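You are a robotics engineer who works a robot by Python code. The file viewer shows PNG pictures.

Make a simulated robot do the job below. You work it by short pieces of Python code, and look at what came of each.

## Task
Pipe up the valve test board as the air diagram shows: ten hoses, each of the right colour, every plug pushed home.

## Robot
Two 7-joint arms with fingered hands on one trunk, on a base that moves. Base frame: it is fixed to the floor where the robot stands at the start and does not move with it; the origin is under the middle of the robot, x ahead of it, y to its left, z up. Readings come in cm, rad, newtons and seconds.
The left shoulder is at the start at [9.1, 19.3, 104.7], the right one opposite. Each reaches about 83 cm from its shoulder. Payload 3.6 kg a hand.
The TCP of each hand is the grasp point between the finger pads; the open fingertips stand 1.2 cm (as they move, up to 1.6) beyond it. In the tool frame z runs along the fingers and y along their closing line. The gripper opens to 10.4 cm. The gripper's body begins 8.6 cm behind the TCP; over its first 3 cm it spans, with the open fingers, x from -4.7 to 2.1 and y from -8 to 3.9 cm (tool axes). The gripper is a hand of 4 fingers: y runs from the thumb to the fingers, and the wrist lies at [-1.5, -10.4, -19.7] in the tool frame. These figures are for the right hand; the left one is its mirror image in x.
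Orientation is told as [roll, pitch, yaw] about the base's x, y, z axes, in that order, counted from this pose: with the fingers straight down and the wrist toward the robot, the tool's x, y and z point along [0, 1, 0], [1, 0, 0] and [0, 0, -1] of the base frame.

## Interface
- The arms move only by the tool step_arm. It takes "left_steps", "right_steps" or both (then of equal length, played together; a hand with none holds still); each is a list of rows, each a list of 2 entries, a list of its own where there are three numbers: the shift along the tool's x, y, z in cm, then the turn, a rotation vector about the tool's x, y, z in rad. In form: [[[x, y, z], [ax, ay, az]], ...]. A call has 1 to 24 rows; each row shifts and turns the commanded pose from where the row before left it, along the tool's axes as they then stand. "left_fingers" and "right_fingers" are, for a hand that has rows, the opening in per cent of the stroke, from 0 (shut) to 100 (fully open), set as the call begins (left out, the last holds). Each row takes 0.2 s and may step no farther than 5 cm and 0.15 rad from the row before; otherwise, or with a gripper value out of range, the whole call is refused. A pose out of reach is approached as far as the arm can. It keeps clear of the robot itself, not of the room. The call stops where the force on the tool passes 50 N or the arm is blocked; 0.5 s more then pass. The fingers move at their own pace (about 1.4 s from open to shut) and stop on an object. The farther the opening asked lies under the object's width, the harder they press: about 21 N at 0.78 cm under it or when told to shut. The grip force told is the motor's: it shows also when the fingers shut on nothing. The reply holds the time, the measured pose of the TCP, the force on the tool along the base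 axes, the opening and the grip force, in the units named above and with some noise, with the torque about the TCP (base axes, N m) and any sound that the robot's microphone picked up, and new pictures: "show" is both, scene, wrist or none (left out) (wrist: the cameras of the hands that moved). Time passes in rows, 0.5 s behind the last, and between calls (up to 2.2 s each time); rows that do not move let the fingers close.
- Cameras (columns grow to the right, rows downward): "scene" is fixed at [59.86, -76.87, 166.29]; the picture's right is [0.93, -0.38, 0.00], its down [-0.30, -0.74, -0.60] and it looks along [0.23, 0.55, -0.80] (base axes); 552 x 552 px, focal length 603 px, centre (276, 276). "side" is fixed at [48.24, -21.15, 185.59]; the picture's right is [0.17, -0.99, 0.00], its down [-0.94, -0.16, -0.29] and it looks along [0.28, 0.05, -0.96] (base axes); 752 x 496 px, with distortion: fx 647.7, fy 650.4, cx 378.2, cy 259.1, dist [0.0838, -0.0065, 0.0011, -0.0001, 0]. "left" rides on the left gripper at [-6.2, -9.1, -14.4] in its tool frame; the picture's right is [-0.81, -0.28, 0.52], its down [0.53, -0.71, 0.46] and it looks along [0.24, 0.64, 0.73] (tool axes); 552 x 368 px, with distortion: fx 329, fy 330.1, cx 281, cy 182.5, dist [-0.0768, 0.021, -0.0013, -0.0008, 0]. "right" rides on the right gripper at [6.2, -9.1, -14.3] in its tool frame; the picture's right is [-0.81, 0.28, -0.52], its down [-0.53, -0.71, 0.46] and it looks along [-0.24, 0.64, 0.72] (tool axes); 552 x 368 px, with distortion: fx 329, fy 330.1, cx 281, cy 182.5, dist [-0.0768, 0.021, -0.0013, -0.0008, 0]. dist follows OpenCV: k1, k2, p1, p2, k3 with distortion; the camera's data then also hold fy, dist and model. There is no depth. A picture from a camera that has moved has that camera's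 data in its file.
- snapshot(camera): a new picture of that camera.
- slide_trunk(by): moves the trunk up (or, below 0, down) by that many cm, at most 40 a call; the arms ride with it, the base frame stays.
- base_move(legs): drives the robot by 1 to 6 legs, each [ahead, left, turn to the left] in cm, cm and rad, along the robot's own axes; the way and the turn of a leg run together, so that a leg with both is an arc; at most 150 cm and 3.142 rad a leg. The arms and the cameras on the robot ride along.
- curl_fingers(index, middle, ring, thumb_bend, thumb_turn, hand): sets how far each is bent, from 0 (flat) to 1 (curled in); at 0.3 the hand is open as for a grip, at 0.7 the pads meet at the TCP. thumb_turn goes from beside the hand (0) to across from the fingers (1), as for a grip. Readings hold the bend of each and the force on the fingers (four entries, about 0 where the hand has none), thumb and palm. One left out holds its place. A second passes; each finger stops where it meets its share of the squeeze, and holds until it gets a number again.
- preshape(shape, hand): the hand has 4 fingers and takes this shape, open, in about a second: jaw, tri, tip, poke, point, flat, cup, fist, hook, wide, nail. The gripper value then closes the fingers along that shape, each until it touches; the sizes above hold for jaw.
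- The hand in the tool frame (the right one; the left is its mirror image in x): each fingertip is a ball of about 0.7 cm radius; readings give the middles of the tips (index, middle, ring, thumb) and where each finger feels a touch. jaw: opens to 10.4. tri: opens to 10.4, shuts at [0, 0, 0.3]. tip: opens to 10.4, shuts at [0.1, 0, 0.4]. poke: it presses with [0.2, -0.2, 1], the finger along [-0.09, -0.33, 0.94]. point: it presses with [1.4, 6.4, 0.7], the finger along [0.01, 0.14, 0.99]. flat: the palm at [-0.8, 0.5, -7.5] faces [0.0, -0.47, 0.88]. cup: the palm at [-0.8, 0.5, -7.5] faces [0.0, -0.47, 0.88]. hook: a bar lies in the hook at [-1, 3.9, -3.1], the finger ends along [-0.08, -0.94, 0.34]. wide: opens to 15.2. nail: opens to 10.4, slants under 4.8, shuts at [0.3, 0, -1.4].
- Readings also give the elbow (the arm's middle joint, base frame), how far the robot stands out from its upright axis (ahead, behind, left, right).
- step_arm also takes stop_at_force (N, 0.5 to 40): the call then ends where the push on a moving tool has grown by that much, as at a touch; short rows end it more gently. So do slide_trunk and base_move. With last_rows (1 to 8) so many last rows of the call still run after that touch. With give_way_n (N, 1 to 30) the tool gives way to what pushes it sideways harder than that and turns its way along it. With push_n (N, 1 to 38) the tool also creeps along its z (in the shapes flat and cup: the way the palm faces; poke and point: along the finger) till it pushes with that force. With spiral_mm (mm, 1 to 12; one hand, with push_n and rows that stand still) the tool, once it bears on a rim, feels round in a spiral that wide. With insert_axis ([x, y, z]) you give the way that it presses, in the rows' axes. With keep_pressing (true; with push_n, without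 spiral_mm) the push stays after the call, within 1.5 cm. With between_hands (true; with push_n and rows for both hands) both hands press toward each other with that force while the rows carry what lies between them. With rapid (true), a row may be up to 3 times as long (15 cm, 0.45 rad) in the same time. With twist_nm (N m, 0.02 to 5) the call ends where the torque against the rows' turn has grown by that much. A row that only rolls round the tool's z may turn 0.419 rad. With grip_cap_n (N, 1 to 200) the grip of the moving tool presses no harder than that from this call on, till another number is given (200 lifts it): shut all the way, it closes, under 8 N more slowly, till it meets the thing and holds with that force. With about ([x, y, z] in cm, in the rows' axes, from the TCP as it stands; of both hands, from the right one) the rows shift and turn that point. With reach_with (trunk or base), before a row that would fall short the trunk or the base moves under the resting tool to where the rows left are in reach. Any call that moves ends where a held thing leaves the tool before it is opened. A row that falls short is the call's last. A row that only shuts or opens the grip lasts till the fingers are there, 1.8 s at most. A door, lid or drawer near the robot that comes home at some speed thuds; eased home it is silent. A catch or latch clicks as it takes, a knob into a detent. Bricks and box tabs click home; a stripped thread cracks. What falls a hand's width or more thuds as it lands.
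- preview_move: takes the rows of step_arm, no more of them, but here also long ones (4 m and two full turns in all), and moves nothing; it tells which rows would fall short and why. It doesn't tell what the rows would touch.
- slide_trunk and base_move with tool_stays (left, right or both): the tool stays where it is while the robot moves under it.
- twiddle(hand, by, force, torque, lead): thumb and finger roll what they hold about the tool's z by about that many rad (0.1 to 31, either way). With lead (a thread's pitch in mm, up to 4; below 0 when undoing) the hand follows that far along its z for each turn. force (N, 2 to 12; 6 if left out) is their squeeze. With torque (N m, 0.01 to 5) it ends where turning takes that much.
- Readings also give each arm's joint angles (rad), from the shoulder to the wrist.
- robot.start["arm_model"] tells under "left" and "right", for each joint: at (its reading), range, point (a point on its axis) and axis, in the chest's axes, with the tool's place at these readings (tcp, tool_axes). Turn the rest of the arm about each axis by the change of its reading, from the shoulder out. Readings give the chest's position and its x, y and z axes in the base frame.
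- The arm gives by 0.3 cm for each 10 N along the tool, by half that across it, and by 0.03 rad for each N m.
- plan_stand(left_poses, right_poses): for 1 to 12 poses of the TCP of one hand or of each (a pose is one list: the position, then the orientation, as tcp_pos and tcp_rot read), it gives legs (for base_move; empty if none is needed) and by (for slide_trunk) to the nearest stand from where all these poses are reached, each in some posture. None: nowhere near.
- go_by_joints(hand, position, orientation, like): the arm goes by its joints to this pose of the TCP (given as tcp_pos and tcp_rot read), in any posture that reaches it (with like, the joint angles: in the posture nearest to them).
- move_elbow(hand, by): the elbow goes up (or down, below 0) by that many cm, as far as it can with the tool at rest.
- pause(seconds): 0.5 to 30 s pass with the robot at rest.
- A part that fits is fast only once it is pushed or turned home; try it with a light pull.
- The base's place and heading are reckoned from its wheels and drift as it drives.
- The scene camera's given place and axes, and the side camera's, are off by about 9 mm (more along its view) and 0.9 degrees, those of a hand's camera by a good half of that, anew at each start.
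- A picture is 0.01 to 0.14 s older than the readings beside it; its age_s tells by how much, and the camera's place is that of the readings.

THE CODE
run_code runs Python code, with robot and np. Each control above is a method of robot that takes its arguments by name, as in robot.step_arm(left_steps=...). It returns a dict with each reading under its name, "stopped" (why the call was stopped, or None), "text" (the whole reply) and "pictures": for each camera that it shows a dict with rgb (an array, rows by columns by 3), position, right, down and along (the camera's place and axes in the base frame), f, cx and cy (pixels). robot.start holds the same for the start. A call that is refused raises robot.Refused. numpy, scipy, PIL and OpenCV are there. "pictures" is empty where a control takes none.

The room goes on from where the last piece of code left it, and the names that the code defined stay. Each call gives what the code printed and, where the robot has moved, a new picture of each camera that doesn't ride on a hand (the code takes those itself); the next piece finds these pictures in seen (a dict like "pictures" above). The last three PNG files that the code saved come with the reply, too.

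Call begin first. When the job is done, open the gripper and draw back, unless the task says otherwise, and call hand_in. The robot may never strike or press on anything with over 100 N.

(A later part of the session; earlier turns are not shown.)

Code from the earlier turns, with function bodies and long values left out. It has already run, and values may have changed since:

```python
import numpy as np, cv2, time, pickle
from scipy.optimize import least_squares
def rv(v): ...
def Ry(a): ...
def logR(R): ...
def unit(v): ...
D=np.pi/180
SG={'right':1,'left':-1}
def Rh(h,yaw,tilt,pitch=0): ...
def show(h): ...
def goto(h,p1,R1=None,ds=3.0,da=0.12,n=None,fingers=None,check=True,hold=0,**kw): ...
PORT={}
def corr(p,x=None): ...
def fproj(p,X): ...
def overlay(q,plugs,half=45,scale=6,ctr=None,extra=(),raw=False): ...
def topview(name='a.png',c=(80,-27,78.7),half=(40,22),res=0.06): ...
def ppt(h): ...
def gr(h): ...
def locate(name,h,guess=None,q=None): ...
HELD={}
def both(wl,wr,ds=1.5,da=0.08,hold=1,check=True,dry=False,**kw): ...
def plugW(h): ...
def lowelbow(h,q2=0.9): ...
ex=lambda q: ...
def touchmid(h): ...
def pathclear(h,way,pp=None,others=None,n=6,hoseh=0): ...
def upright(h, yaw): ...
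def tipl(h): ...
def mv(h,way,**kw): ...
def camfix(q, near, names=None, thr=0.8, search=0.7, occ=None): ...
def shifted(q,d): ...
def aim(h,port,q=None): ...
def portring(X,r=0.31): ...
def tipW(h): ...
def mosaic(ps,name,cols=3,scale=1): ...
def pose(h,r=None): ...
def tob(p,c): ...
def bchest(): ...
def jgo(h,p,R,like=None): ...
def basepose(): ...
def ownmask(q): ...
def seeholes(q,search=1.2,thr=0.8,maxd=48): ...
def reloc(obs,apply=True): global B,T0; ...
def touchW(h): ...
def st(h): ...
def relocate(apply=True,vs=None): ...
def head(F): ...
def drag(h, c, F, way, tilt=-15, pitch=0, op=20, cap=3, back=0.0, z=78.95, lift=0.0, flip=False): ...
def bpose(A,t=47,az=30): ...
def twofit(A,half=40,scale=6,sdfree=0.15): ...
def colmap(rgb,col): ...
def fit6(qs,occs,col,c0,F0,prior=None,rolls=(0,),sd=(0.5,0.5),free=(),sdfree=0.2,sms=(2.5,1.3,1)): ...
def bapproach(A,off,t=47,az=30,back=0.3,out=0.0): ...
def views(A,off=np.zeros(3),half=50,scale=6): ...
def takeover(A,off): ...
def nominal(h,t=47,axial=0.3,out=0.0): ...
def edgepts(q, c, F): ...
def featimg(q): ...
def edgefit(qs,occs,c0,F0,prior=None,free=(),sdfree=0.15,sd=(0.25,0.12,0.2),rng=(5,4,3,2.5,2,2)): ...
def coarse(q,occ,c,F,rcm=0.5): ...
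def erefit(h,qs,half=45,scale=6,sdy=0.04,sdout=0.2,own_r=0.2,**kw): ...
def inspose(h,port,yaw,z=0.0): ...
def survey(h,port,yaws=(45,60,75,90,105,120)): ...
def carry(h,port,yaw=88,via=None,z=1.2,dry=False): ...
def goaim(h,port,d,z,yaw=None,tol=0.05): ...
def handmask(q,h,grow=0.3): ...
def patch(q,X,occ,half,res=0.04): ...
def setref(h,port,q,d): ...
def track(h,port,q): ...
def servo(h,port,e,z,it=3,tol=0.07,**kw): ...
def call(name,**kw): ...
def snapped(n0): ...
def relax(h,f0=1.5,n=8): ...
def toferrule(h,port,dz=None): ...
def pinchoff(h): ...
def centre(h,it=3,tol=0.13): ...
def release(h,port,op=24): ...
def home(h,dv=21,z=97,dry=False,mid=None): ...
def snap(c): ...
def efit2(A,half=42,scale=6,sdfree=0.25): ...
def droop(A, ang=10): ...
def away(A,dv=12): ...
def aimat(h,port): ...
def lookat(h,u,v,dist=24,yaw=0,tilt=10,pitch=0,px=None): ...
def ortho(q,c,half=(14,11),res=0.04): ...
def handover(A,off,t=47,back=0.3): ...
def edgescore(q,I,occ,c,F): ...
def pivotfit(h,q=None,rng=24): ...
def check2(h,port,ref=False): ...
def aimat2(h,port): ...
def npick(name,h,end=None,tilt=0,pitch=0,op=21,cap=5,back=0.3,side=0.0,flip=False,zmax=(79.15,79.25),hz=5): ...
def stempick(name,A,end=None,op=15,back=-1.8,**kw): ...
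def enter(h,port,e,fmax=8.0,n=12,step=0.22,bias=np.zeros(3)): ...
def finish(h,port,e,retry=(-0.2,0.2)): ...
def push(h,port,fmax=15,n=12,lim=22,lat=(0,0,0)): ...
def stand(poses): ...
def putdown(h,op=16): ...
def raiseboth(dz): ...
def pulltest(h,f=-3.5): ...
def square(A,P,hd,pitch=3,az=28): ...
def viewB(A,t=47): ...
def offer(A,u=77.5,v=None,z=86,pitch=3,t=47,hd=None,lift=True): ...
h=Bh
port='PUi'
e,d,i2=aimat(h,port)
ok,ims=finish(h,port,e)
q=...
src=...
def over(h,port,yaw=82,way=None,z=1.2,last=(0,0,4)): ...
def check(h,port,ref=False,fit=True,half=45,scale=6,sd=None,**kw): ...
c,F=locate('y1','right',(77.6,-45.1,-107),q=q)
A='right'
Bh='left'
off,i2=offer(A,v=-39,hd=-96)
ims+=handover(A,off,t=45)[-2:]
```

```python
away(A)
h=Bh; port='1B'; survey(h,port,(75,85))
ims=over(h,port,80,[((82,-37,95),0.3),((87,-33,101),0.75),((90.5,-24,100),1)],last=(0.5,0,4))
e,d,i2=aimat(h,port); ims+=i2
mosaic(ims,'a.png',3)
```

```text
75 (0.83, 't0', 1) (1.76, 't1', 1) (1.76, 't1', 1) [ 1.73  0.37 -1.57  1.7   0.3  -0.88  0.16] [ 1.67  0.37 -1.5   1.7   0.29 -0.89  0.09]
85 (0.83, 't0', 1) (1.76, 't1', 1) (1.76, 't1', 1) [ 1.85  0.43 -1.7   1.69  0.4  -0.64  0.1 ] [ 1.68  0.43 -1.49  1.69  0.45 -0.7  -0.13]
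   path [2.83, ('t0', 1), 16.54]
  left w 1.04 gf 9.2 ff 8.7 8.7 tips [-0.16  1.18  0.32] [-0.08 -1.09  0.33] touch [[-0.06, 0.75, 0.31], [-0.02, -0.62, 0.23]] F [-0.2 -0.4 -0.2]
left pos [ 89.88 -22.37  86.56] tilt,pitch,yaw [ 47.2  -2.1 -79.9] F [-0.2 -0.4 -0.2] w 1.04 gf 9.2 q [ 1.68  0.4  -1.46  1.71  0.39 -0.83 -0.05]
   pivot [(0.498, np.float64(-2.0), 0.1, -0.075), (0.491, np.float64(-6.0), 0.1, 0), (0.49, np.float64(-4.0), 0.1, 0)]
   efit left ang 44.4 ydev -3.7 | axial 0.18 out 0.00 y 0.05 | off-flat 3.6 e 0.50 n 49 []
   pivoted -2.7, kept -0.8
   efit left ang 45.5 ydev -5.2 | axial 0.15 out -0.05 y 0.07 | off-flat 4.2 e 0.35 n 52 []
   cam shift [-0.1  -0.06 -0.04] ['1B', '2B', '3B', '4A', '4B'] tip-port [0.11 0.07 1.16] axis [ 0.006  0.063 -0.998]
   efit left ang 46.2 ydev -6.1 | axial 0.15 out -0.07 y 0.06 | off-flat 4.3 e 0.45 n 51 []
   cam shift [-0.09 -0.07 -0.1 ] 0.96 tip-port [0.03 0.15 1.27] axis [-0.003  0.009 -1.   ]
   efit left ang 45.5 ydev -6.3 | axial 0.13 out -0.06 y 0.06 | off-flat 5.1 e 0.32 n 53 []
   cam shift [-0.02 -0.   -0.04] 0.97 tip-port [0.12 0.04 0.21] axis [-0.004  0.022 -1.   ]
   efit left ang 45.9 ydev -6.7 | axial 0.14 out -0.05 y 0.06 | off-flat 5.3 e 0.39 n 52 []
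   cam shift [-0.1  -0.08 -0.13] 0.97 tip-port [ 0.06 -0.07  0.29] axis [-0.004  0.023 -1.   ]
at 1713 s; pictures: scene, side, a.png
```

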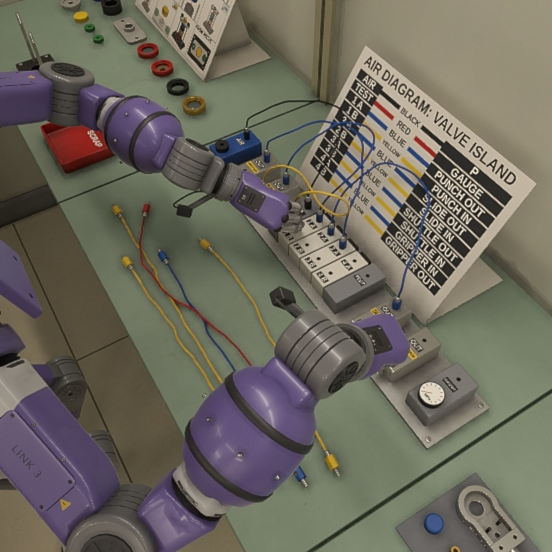

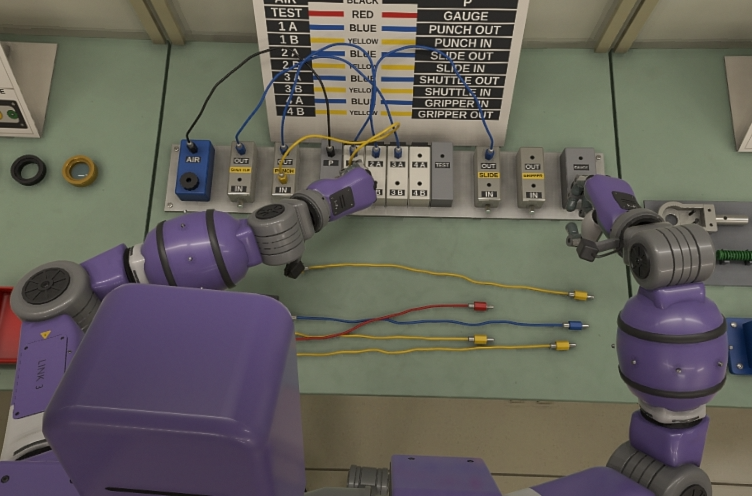

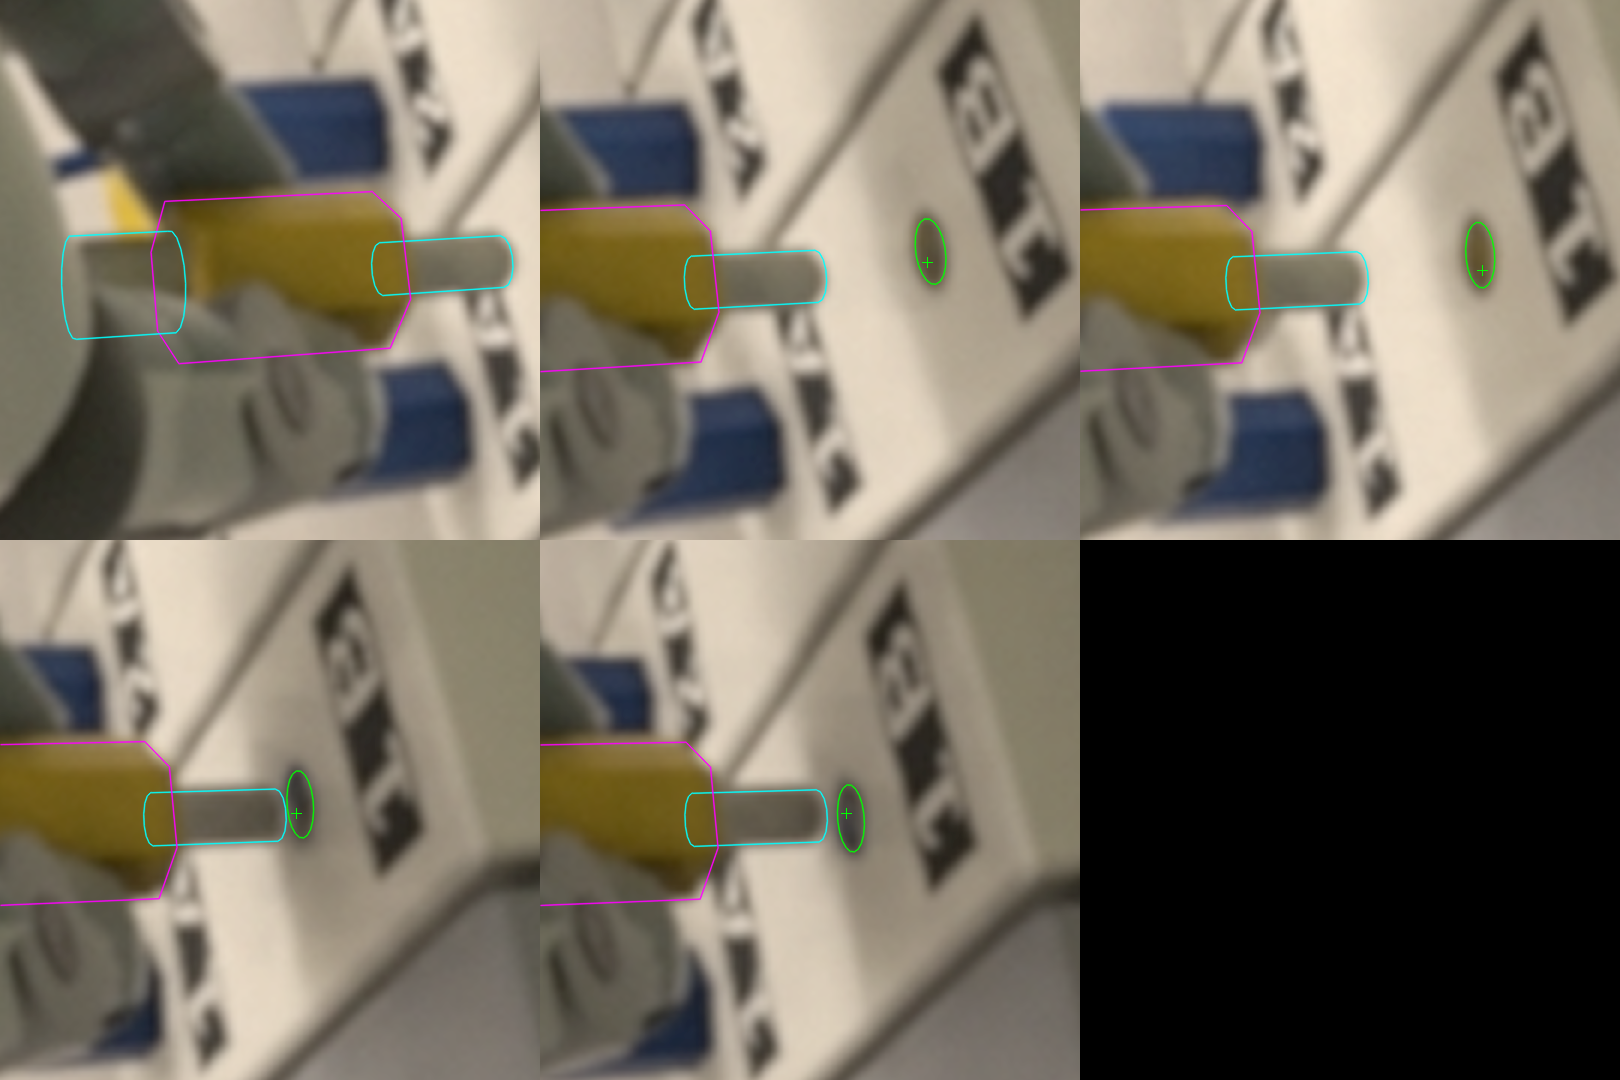

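```python
ok,ims=finish(h,port,e); print(ok)
if ok:
    ims.append(release(h,port,op=19)); home('left',dv=21,z=96,mid=(78,-12,98))
mosaic(ims,'a.png',3)
```

```text
tip [ 0.01 -0.01  0.08] F [-0.2  0.1  0.1] w 1.05 0.96
   tip [-0.    0.01 -0.11] F [-0.8 -0.3  0.2] w 1.05 0.96
   tip [-0.09  0.01 -0.22] F [-0.3  0.5  1.5] w 1.04 0.95
   tip [-0.11 -0.01 -0.36] F [-0.7 -0.2  2.6] w 1.04 0.96
   tip [-0.17 -0.   -0.46] F [ 0.1 -0.1  4.3] w 1.05 0.94
   tip [-0.04 -0.05 -0.72] F [-0.4 -0.2  5.2] w 1.05 0.94
   tip [-0.14 -0.   -0.78] F [-0.2 -0.1  6.3] w 1.06 0.93
   tip [-0.07 -0.08 -0.91] F [ 0.1 -0.4  8.1] w 1.06 0.94
   pp [ 89.64 -22.5   85.52] F [0.1 0.1 0.3] w 1.12 ff 1.9 2.4 touch [ 89.83 -23.21  85.34] [ 89.5  -21.84  85.16]
   pinch off [ 0.02  0.   -0.  ] span 1.42
   pp [ 89.7  -22.76  85.59] F [ 0.2 -0.   3.6] w 0.37 ff 9.4 8.6 touch [ 89.83 -23.28  85.38] [ 89.62 -22.33  85.37]
   pp [ 89.92 -22.64  85.5 ] F [-0.5  0.2  7.9] w 0.33 ff 11.1 9.1 touch [ 90.07 -23.26  85.13] [ 89.93 -22.16  85.3 ]
   pp [ 89.78 -22.75  85.51] F [-1.1 -0.  11.5] w 0.33 ff 12.5 9.9 touch [ 89.89 -23.37  85.15] [ 89.69 -22.28  85.25]
   pp [ 89.81 -22.78  85.38] F [-0.4  0.  13.8] w 0.24 ff 11.0 6.5 touch [ 89.97 -23.45  85.07] [ 89.77 -22.34  85.14]
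   pp [ 89.93 -22.74  85.42] F [-0.7 -0.4 17.3] w 0.23 ff 12.1 8.0 touch [ 89.95 -23.42  85.07] [ 89.84 -22.15  85.17]
   pp [ 89.88 -22.63  85.04] F [-2.2  1.2 14.8] w 0.21 ff 9.9 16.3 touch [ 89.96 -23.27  84.75] [ 89.87 -22.08  84.98]
  [ heard: snap ]
   pp [ 89.78 -22.57  84.57] F [-1.   2.1 14.6] w 0.24 ff 10.1 17.1 touch [ 89.83 -23.24  84.35] [ 89.77 -21.86  84.49]
   pp [ 89.76 -22.55  84.52] F [-1.5  1.9 17.6] w 0.27 ff 10.7 18.6 touch [ 89.85 -23.17  84.3 ] [ 89.7  -21.88  84.46]
True
   pull -0.4 N z 85.84
left pos [ 82.78 -23.41  92.7 ] tilt,pitch,yaw [ 46.9  -5.5 -79.8] F [-0.2  0.1  0.1] w 1.99 gf 0.0 q [ 1.68  0.45 -1.37  2.04  0.37 -1.08  0.04]
left pos [80.08  5.77 96.36] tilt,pitch,yaw [-15.3   0.   -0.1] F [0.4 0.2 1.2] w 1.99 gf 0.0 q [ 1.15  0.91 -0.3   2.13  1.   -1.54  0.79]
at 1768 s; pictures: scene, side, a.png
```

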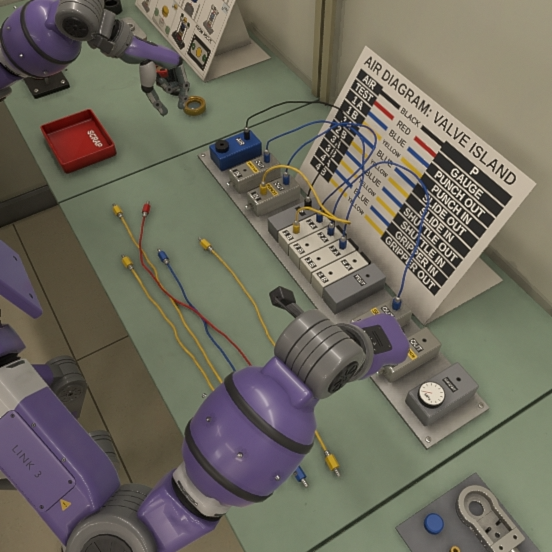

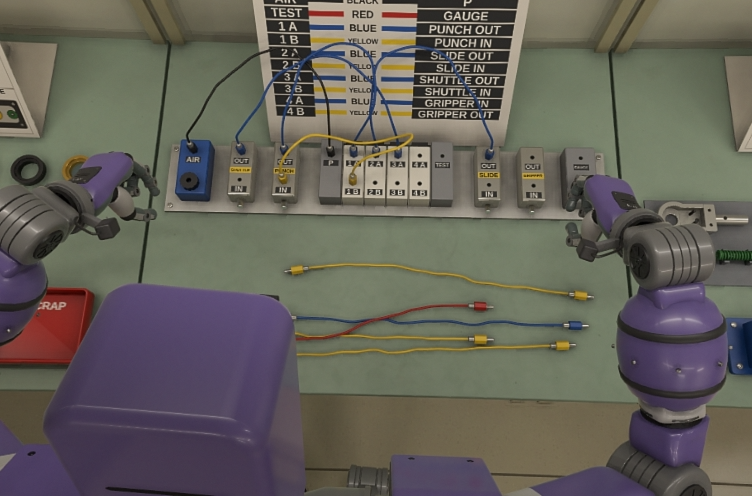

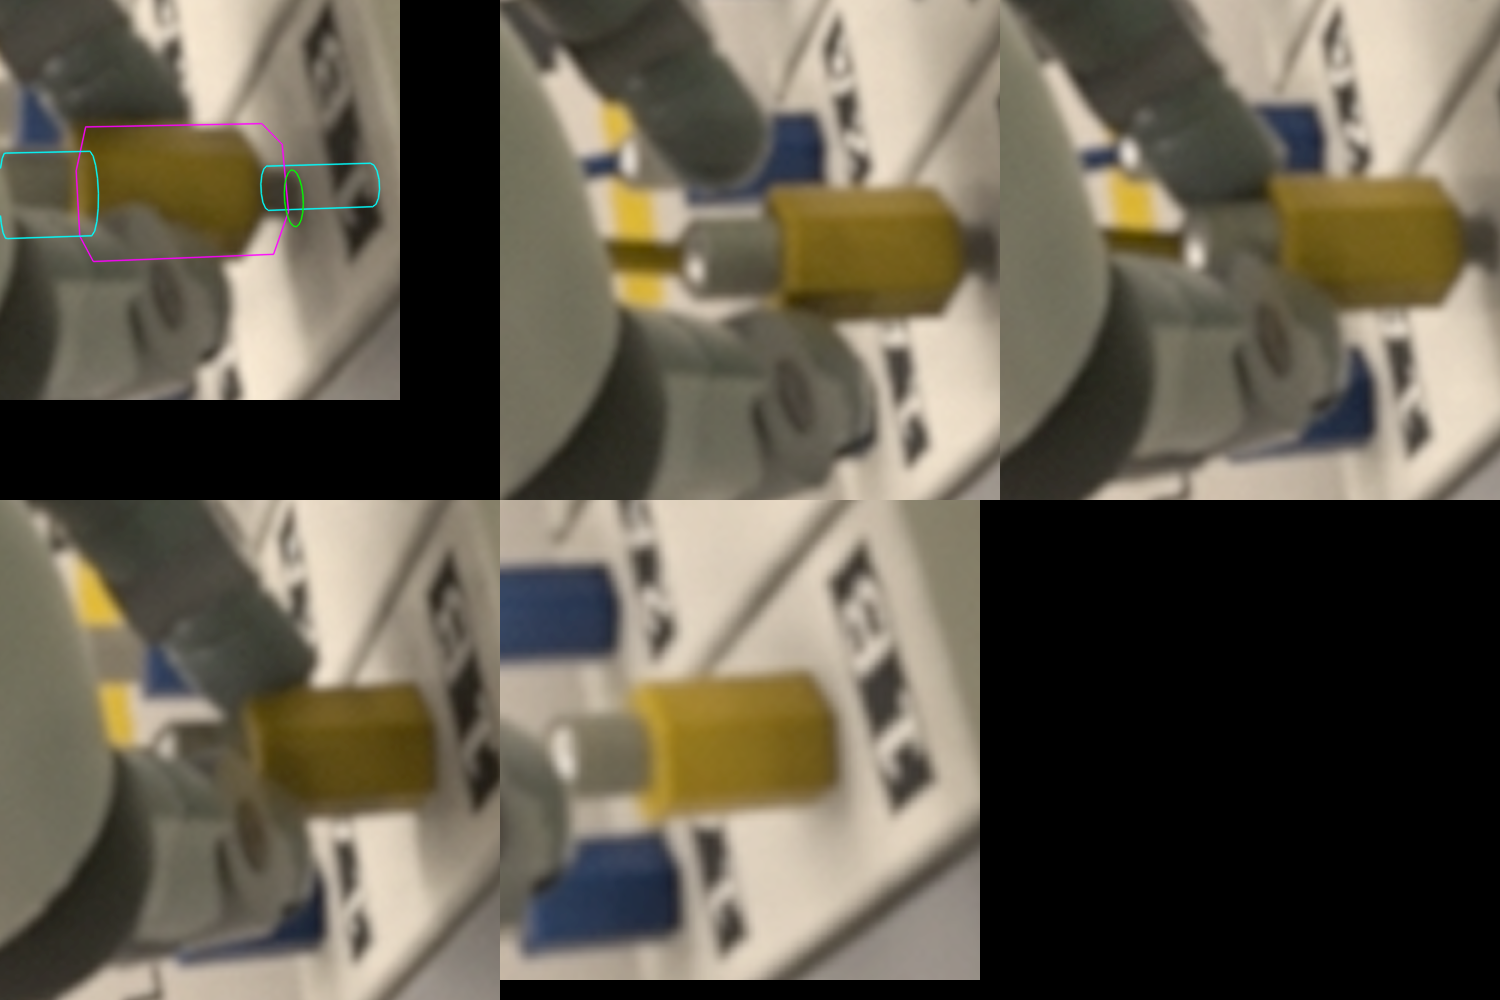

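```python
both([(np.array([84,-2,98.]),Rh('left',10,35,-15))],[(np.array([84,-46,98.]),Rh('right',10,35,-15))],ds=3,hold=1)
qs=[corr(snap(c)) for c in('left','right','side','scene')]
T=np.array([92,-24,90.])
mosaic([overlay(q,[],hf,sc,ctr=T,raw=True) for q,hf,sc in zip(qs,(150,150,100,100),(3,3,4,4))],'a.png',2)
```

```text
at 1770 s; pictures: scene, side, a.png
```

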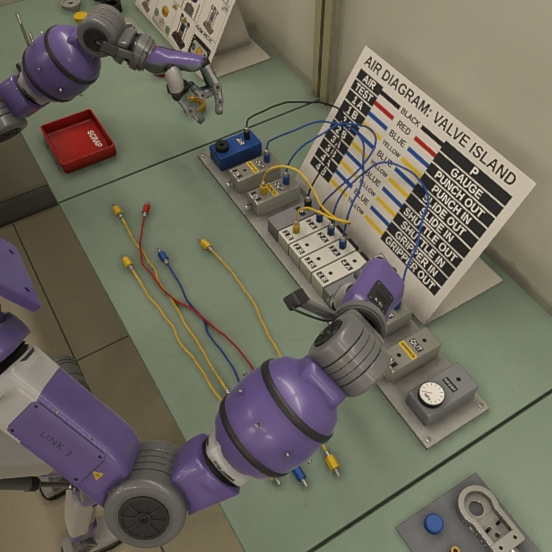

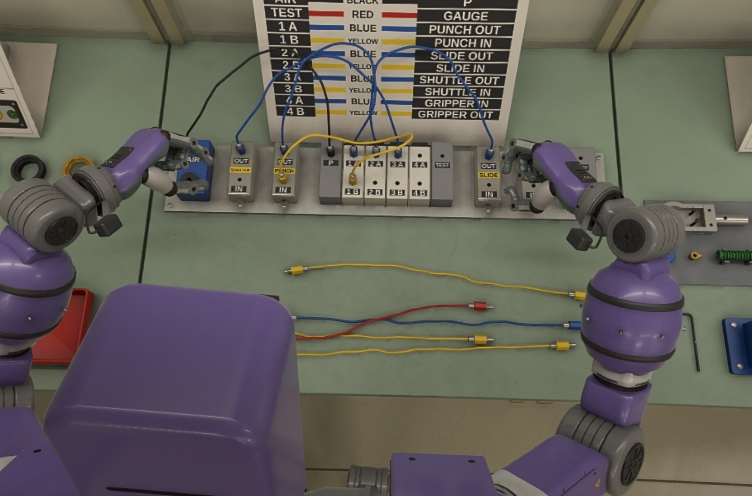

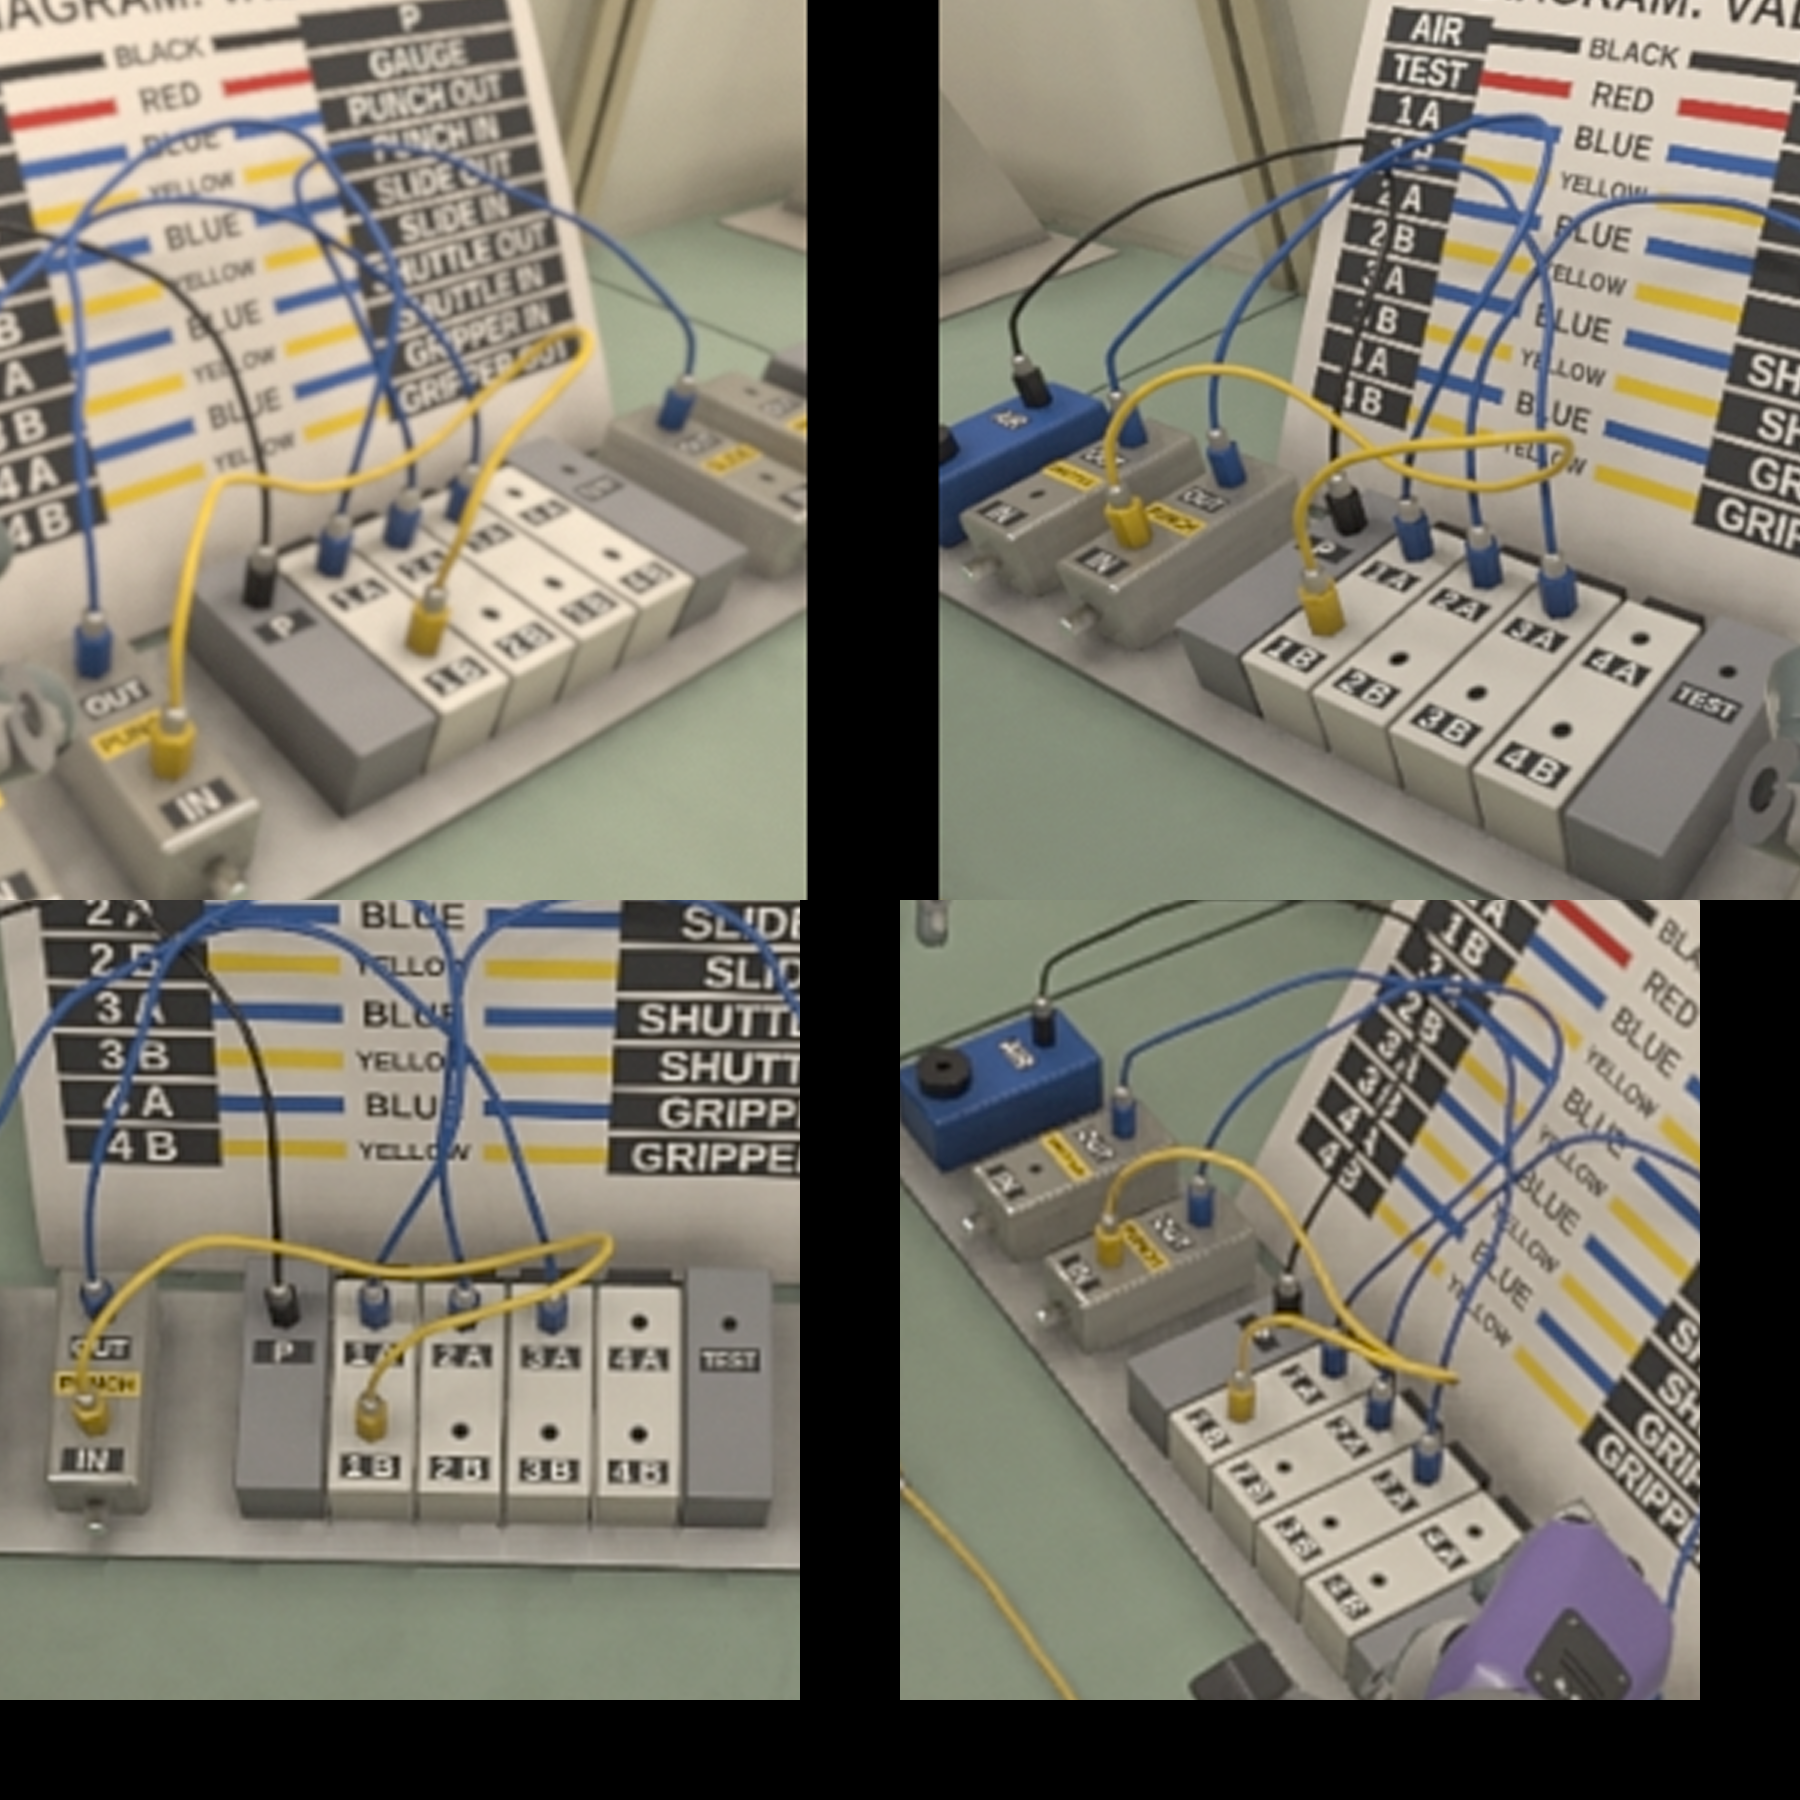

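```python
def fromcrop(q,T,hf,sc,x,y):
    uv=fproj(q,T)[0]; return np.array([int(uv[0])-hf+(x+.5)/sc-.5,int(uv[1])-hf+(y+.5)/sc-.5])
def tri3(qs,uvs,X0):
    o=least_squares(lambda X:np.concatenate([fproj(q,X)[0]-w for q,w in zip(qs,uvs)]),X0); return o.x,np.abs(o.fun).max()
HS=((150,3),(150,3),(100,4),(100,4))
print(tri3(qs,[fromcrop(q,T,*hs,*p) for q,hs,p in zip(qs,HS,((588,338),(1570-900,445),(608,345),(556,480)))],T))
# yellow centre line by voxel carving
g=np.stack(np.meshgrid(np.arange(86,98,.2),np.arange(-36,-8,.2),np.arange(85,98,.2),indexing='ij'),-1).reshape(-1,3); ok=np.ones(len(g),bool)
for q in qs:
    m=cv2.dilate((colmap(q['rgb'],'yellow')>0.6).astype(np.uint8),np.ones((3,3),np.uint8)); uv=fproj(q,g).round().astype(int); H_,W_=m.shape; ok&=m[np.clip(uv[:,1],0,H_-1),np.clip(uv[:,0],0,W_-1)]>0
P=g[ok]
for v in np.arange(-34,-10,2.):
    s=P[np.abs(P[:,1]-v)<0.3]
    if len(s):
        from scipy.cluster.hierarchy import fclusterdata
        lab=fclusterdata(s,0.5,'distance') if len(s)>1 else [1]; print(v,[s[np.array(lab)==k].mean(0).round(1).tolist() for k in set(lab)])
```

```text
(array([ 93.608, -32.624,  91.968]), np.float64(2.976608671134329))
-32.0 [[93.7, -32.0, 91.9]]
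-30.0 [[95.3, -30.0, 89.0], [91.8, -30.0, 92.5], [93.2, -29.9, 89.9], [93.8, -30.0, 91.0]]
-28.0 [[95.4, -28.0, 87.8], [93.1, -28.0, 91.2], [91.9, -27.9, 93.1], [91.6, -28.0, 91.0], [91.0, -28.2, 93.2]]
-26.0 [[90.7, -26.0, 91.6], [94.9, -26.0, 87.5], [93.3, -26.0, 90.3]]
-24.0 [[90.3, -24.0, 89.8], [94.4, -24.0, 88.0]]
-22.0 [[94.9, -22.0, 87.4], [90.0, -22.2, 85.8]]
-20.0 [[95.2, -20.0, 87.8]]
-18.0 [[95.2, -18.0, 88.8]]
-16.0 [[95.0, -16.0, 89.3], [97.1, -16.2, 85.6], [96.8, -16.2, 85.0]]
-14.0 [[93.5, -14.0, 90.2]]
-12.0 [[91.6, -12.0, 89.4]]
at 1770 s; pictures: none, as the robot has not moved
```

```python
both([(np.array([78,0,98.]),Rh('left',10,15,-5))],[(np.array([78,-33,98.]),Rh('right',10,15,-5))],ds=3,da=0.12,hold=1); lowelbow('left'); lowelbow('right')
r=call('base_move',legs=[[0,-25.6,0]]); print(r['stopped'],basepose(),bchest()[0]); show('left'); show('right')
def relocate(apply=True,vs=None,u=82):
    vb=basepose()[0][1]; obs=[]; ims=[]
    for yl,yr in vs or ((vb+19,vb-21),(vb+13,vb-15)):
        both([(np.array([u,yl,96.]),Rh('left',10,15,-10))],[(np.array([u,yr,96.]),Rh('right',10,15,-10))],ds=3,da=0.12,hold=2)
        for c in('left','right'):
            q=corr(snap(c)); o=seeholes(q,1.3); obs+=o; ims.append(q); print(c,[x[0] for x in o])
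    reloc(obs,apply=apply); mosaic(ims,'a.png',2)
relocate(); print(basepose())
```

```text
None (array([ 28.26, -41.45]), np.float64(-0.51)) [ 34.406 -41.52  114.93 ]
left pos [ 77.59 -25.92  98.35] tilt,pitch,yaw [-15.   -5.   -9.9] F [0.  1.  0.4] w 1.99 gf 0.0 q [ 1.19  0.85 -0.35  2.26  1.   -1.53  0.78]
right pos [ 77.66 -58.97  96.66] tilt,pitch,yaw [14.7 -5.3 10.2] F [ 0.4  0.8 -0.3] w 1.66 gf 0.0 q [ 1.08  0.77 -0.24  2.23  0.96 -1.56  0.64]
left ['2B', '3B', '4A', '4B', 'TEST', 'SLi', 'GRo', 'GRi']
right ['3B', '4A', '4B', 'TEST', 'SLi', 'GRo', 'GRi', 'GA']
left ['4A', '4B', 'TEST', 'SLi', 'GRo', 'GRi']
right ['2B', '3B', '4A', '4B', 'TEST', 'SLi', 'GRo', 'GRi']
reloc du 0.02 dv 0.12 yaw 0.14 deg, n 30
    left 14 mean res [0.   0.05] sd [0.02 0.04]
    right 16 mean res [-0.01 -0.04] sd [0.03 0.02]
(array([ 28.28, -41.53]), np.float64(-0.37))
at 1777 s; pictures: scene, side, a.png
```

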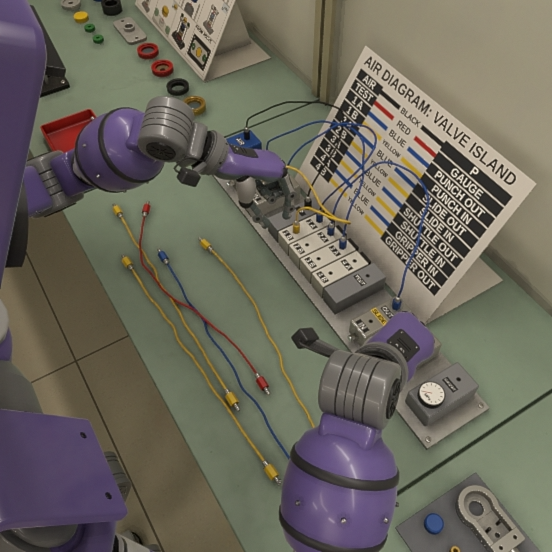

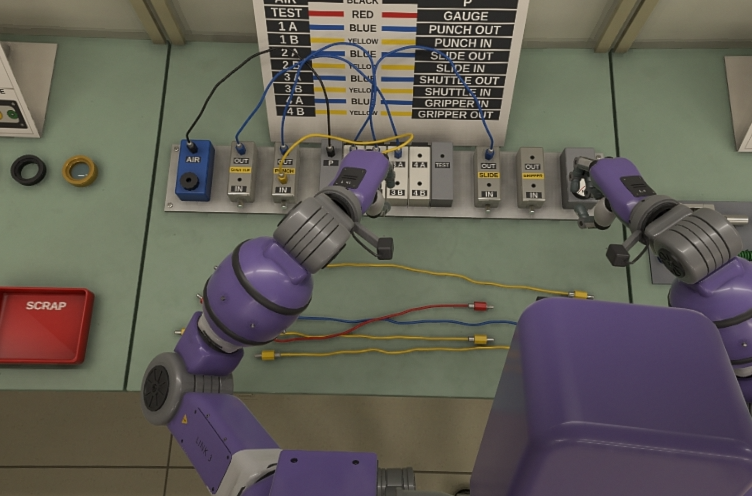

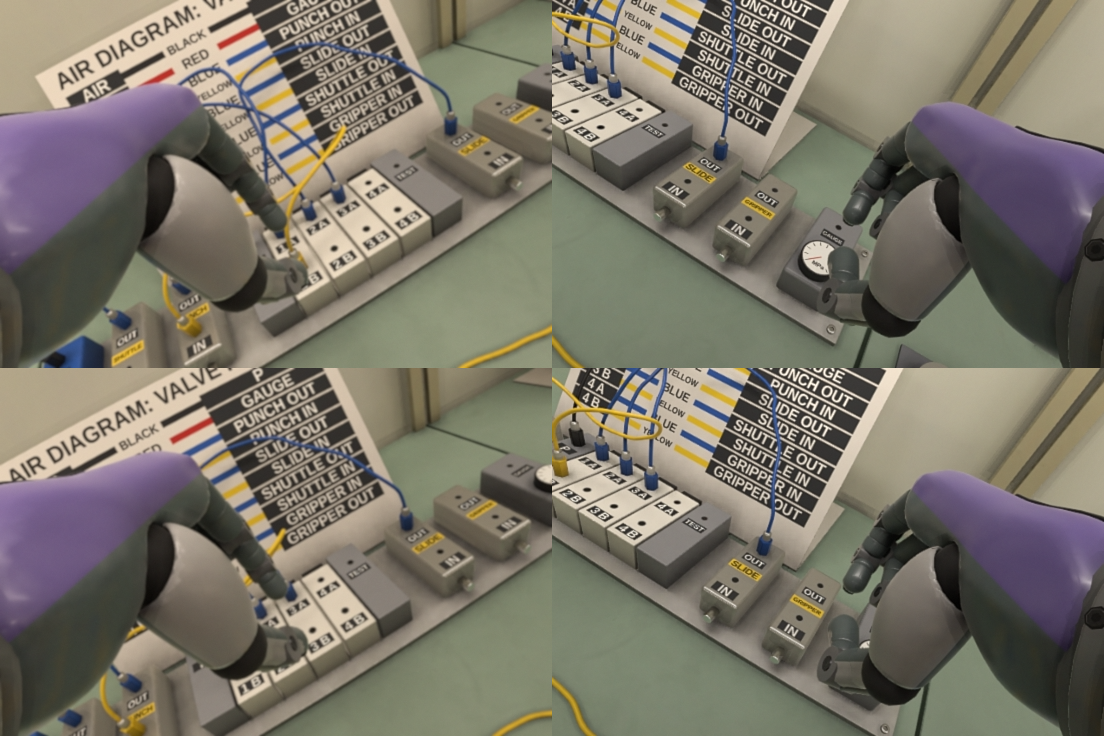

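```python
import inspect, glob
import ast
def lastsrc(n):
    for f in sorted(glob.glob('lib*.py'),key=lambda s:(len(s),s))[::-1]:
        s=open(f).read()
        try: t=ast.parse(s)
        except: continue
        for nd in t.body[::-1]:
            if isinstance(nd,ast.FunctionDef) and nd.name==n:
                return '#'+f+'\n'+ast.get_source_segment(s,nd)
    return '#no '+n
for n in ['stempick','offer','handover','away','over','aimat','finish','release','home','putdown','drag','locate']:
    print(lastsrc(n))
```

```text
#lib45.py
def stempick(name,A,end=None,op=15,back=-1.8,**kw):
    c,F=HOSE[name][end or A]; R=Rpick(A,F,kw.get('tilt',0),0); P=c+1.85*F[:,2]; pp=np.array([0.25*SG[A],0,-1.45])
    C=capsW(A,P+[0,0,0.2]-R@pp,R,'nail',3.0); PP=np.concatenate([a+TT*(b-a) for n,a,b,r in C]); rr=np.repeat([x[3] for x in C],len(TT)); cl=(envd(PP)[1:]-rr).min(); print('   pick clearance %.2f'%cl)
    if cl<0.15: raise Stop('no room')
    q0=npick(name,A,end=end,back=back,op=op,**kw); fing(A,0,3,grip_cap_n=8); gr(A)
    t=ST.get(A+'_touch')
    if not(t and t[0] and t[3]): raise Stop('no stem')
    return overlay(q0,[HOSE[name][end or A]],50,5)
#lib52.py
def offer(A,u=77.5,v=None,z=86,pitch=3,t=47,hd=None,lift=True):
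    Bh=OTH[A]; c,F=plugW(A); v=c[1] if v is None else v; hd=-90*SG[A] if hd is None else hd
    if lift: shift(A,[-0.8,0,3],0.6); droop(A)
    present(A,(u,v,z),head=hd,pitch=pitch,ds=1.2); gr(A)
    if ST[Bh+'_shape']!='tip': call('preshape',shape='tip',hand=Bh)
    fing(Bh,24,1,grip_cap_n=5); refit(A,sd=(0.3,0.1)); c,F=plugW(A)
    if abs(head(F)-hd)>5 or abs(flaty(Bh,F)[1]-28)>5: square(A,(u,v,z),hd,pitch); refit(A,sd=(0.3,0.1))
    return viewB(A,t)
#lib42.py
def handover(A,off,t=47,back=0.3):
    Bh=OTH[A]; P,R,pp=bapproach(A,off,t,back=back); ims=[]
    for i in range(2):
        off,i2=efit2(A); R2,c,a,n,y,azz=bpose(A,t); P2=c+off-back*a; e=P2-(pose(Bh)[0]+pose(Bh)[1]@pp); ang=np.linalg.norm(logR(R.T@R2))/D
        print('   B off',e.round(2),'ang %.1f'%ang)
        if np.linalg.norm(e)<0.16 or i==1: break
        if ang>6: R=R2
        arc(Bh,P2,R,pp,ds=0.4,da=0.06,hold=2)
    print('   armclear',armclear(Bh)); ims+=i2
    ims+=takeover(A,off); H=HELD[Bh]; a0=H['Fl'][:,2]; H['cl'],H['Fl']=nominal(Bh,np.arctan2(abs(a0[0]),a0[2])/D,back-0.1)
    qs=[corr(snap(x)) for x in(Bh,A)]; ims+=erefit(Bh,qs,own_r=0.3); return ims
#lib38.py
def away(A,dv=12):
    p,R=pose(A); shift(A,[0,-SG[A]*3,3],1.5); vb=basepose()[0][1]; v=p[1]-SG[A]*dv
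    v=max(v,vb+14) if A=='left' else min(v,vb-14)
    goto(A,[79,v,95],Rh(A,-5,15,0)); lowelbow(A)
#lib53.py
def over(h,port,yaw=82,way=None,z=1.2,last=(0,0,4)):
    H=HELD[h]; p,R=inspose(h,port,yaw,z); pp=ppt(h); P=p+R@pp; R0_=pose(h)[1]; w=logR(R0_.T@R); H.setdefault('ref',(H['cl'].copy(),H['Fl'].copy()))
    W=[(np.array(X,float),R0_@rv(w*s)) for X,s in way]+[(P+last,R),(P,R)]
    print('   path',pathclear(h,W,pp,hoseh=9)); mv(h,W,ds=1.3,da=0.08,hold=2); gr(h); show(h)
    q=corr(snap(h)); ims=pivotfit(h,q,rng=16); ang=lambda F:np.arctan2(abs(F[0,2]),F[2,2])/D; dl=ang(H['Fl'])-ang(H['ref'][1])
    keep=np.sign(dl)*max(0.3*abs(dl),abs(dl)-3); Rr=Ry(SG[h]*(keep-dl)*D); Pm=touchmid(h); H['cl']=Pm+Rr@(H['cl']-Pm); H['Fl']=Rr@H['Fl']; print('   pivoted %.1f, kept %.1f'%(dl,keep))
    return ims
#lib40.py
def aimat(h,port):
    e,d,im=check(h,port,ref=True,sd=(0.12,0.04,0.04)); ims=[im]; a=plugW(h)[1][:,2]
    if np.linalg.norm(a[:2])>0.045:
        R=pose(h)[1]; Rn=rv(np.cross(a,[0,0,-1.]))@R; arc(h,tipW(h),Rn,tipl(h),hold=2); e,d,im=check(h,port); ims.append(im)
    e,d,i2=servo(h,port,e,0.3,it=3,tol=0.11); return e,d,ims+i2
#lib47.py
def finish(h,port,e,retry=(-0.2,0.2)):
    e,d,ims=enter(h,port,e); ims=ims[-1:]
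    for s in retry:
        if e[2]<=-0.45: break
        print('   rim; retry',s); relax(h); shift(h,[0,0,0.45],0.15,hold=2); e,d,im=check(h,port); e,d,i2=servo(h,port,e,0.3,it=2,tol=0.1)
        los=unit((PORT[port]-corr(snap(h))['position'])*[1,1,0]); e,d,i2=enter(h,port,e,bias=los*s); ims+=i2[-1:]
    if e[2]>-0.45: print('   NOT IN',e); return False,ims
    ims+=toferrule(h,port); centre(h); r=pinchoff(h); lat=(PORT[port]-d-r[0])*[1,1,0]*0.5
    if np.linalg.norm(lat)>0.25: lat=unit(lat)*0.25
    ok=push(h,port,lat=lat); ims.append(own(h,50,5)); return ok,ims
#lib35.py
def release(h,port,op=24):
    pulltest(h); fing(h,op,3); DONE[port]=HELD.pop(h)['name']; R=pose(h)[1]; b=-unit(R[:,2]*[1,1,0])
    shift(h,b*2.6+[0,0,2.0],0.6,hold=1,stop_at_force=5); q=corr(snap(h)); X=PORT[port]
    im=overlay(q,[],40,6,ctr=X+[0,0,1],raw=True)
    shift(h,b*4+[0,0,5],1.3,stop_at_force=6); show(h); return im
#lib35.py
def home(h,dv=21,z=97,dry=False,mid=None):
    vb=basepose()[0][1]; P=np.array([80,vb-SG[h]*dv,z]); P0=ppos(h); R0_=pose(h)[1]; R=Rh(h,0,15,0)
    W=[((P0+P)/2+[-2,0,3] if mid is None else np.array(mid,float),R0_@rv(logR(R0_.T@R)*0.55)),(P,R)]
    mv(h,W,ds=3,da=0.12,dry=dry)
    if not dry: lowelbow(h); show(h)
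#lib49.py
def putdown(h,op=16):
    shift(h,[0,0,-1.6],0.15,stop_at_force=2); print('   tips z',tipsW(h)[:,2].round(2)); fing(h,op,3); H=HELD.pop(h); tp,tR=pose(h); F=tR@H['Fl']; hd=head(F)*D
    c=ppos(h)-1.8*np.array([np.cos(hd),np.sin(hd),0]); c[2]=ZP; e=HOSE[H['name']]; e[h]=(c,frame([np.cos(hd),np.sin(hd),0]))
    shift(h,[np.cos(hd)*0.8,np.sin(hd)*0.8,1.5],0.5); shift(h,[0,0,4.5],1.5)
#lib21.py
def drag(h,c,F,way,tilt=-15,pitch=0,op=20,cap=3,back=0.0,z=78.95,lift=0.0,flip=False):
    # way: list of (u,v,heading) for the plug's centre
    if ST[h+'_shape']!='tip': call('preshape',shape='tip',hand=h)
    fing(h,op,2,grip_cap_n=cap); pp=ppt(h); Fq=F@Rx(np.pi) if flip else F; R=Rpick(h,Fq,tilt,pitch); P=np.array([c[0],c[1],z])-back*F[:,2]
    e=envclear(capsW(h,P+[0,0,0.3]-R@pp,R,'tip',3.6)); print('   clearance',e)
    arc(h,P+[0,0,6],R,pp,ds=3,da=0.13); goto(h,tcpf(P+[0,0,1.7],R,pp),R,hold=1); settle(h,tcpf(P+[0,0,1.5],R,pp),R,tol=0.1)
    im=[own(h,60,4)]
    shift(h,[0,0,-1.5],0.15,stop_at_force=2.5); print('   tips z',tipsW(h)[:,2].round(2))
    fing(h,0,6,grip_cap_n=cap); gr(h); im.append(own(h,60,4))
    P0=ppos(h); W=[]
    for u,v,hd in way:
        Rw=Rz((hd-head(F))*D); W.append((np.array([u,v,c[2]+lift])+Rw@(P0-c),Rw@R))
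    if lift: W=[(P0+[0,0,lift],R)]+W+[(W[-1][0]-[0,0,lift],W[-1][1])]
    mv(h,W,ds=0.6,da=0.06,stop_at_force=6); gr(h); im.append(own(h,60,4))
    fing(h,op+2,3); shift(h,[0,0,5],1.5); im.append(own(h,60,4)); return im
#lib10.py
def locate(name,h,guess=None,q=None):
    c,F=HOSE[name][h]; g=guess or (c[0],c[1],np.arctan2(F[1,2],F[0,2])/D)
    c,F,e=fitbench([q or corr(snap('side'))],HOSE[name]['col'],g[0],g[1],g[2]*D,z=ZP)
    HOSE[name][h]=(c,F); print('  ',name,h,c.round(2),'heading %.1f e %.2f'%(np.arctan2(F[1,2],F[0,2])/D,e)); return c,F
at 1777 s; pictures: none, as the robot has not moved
```

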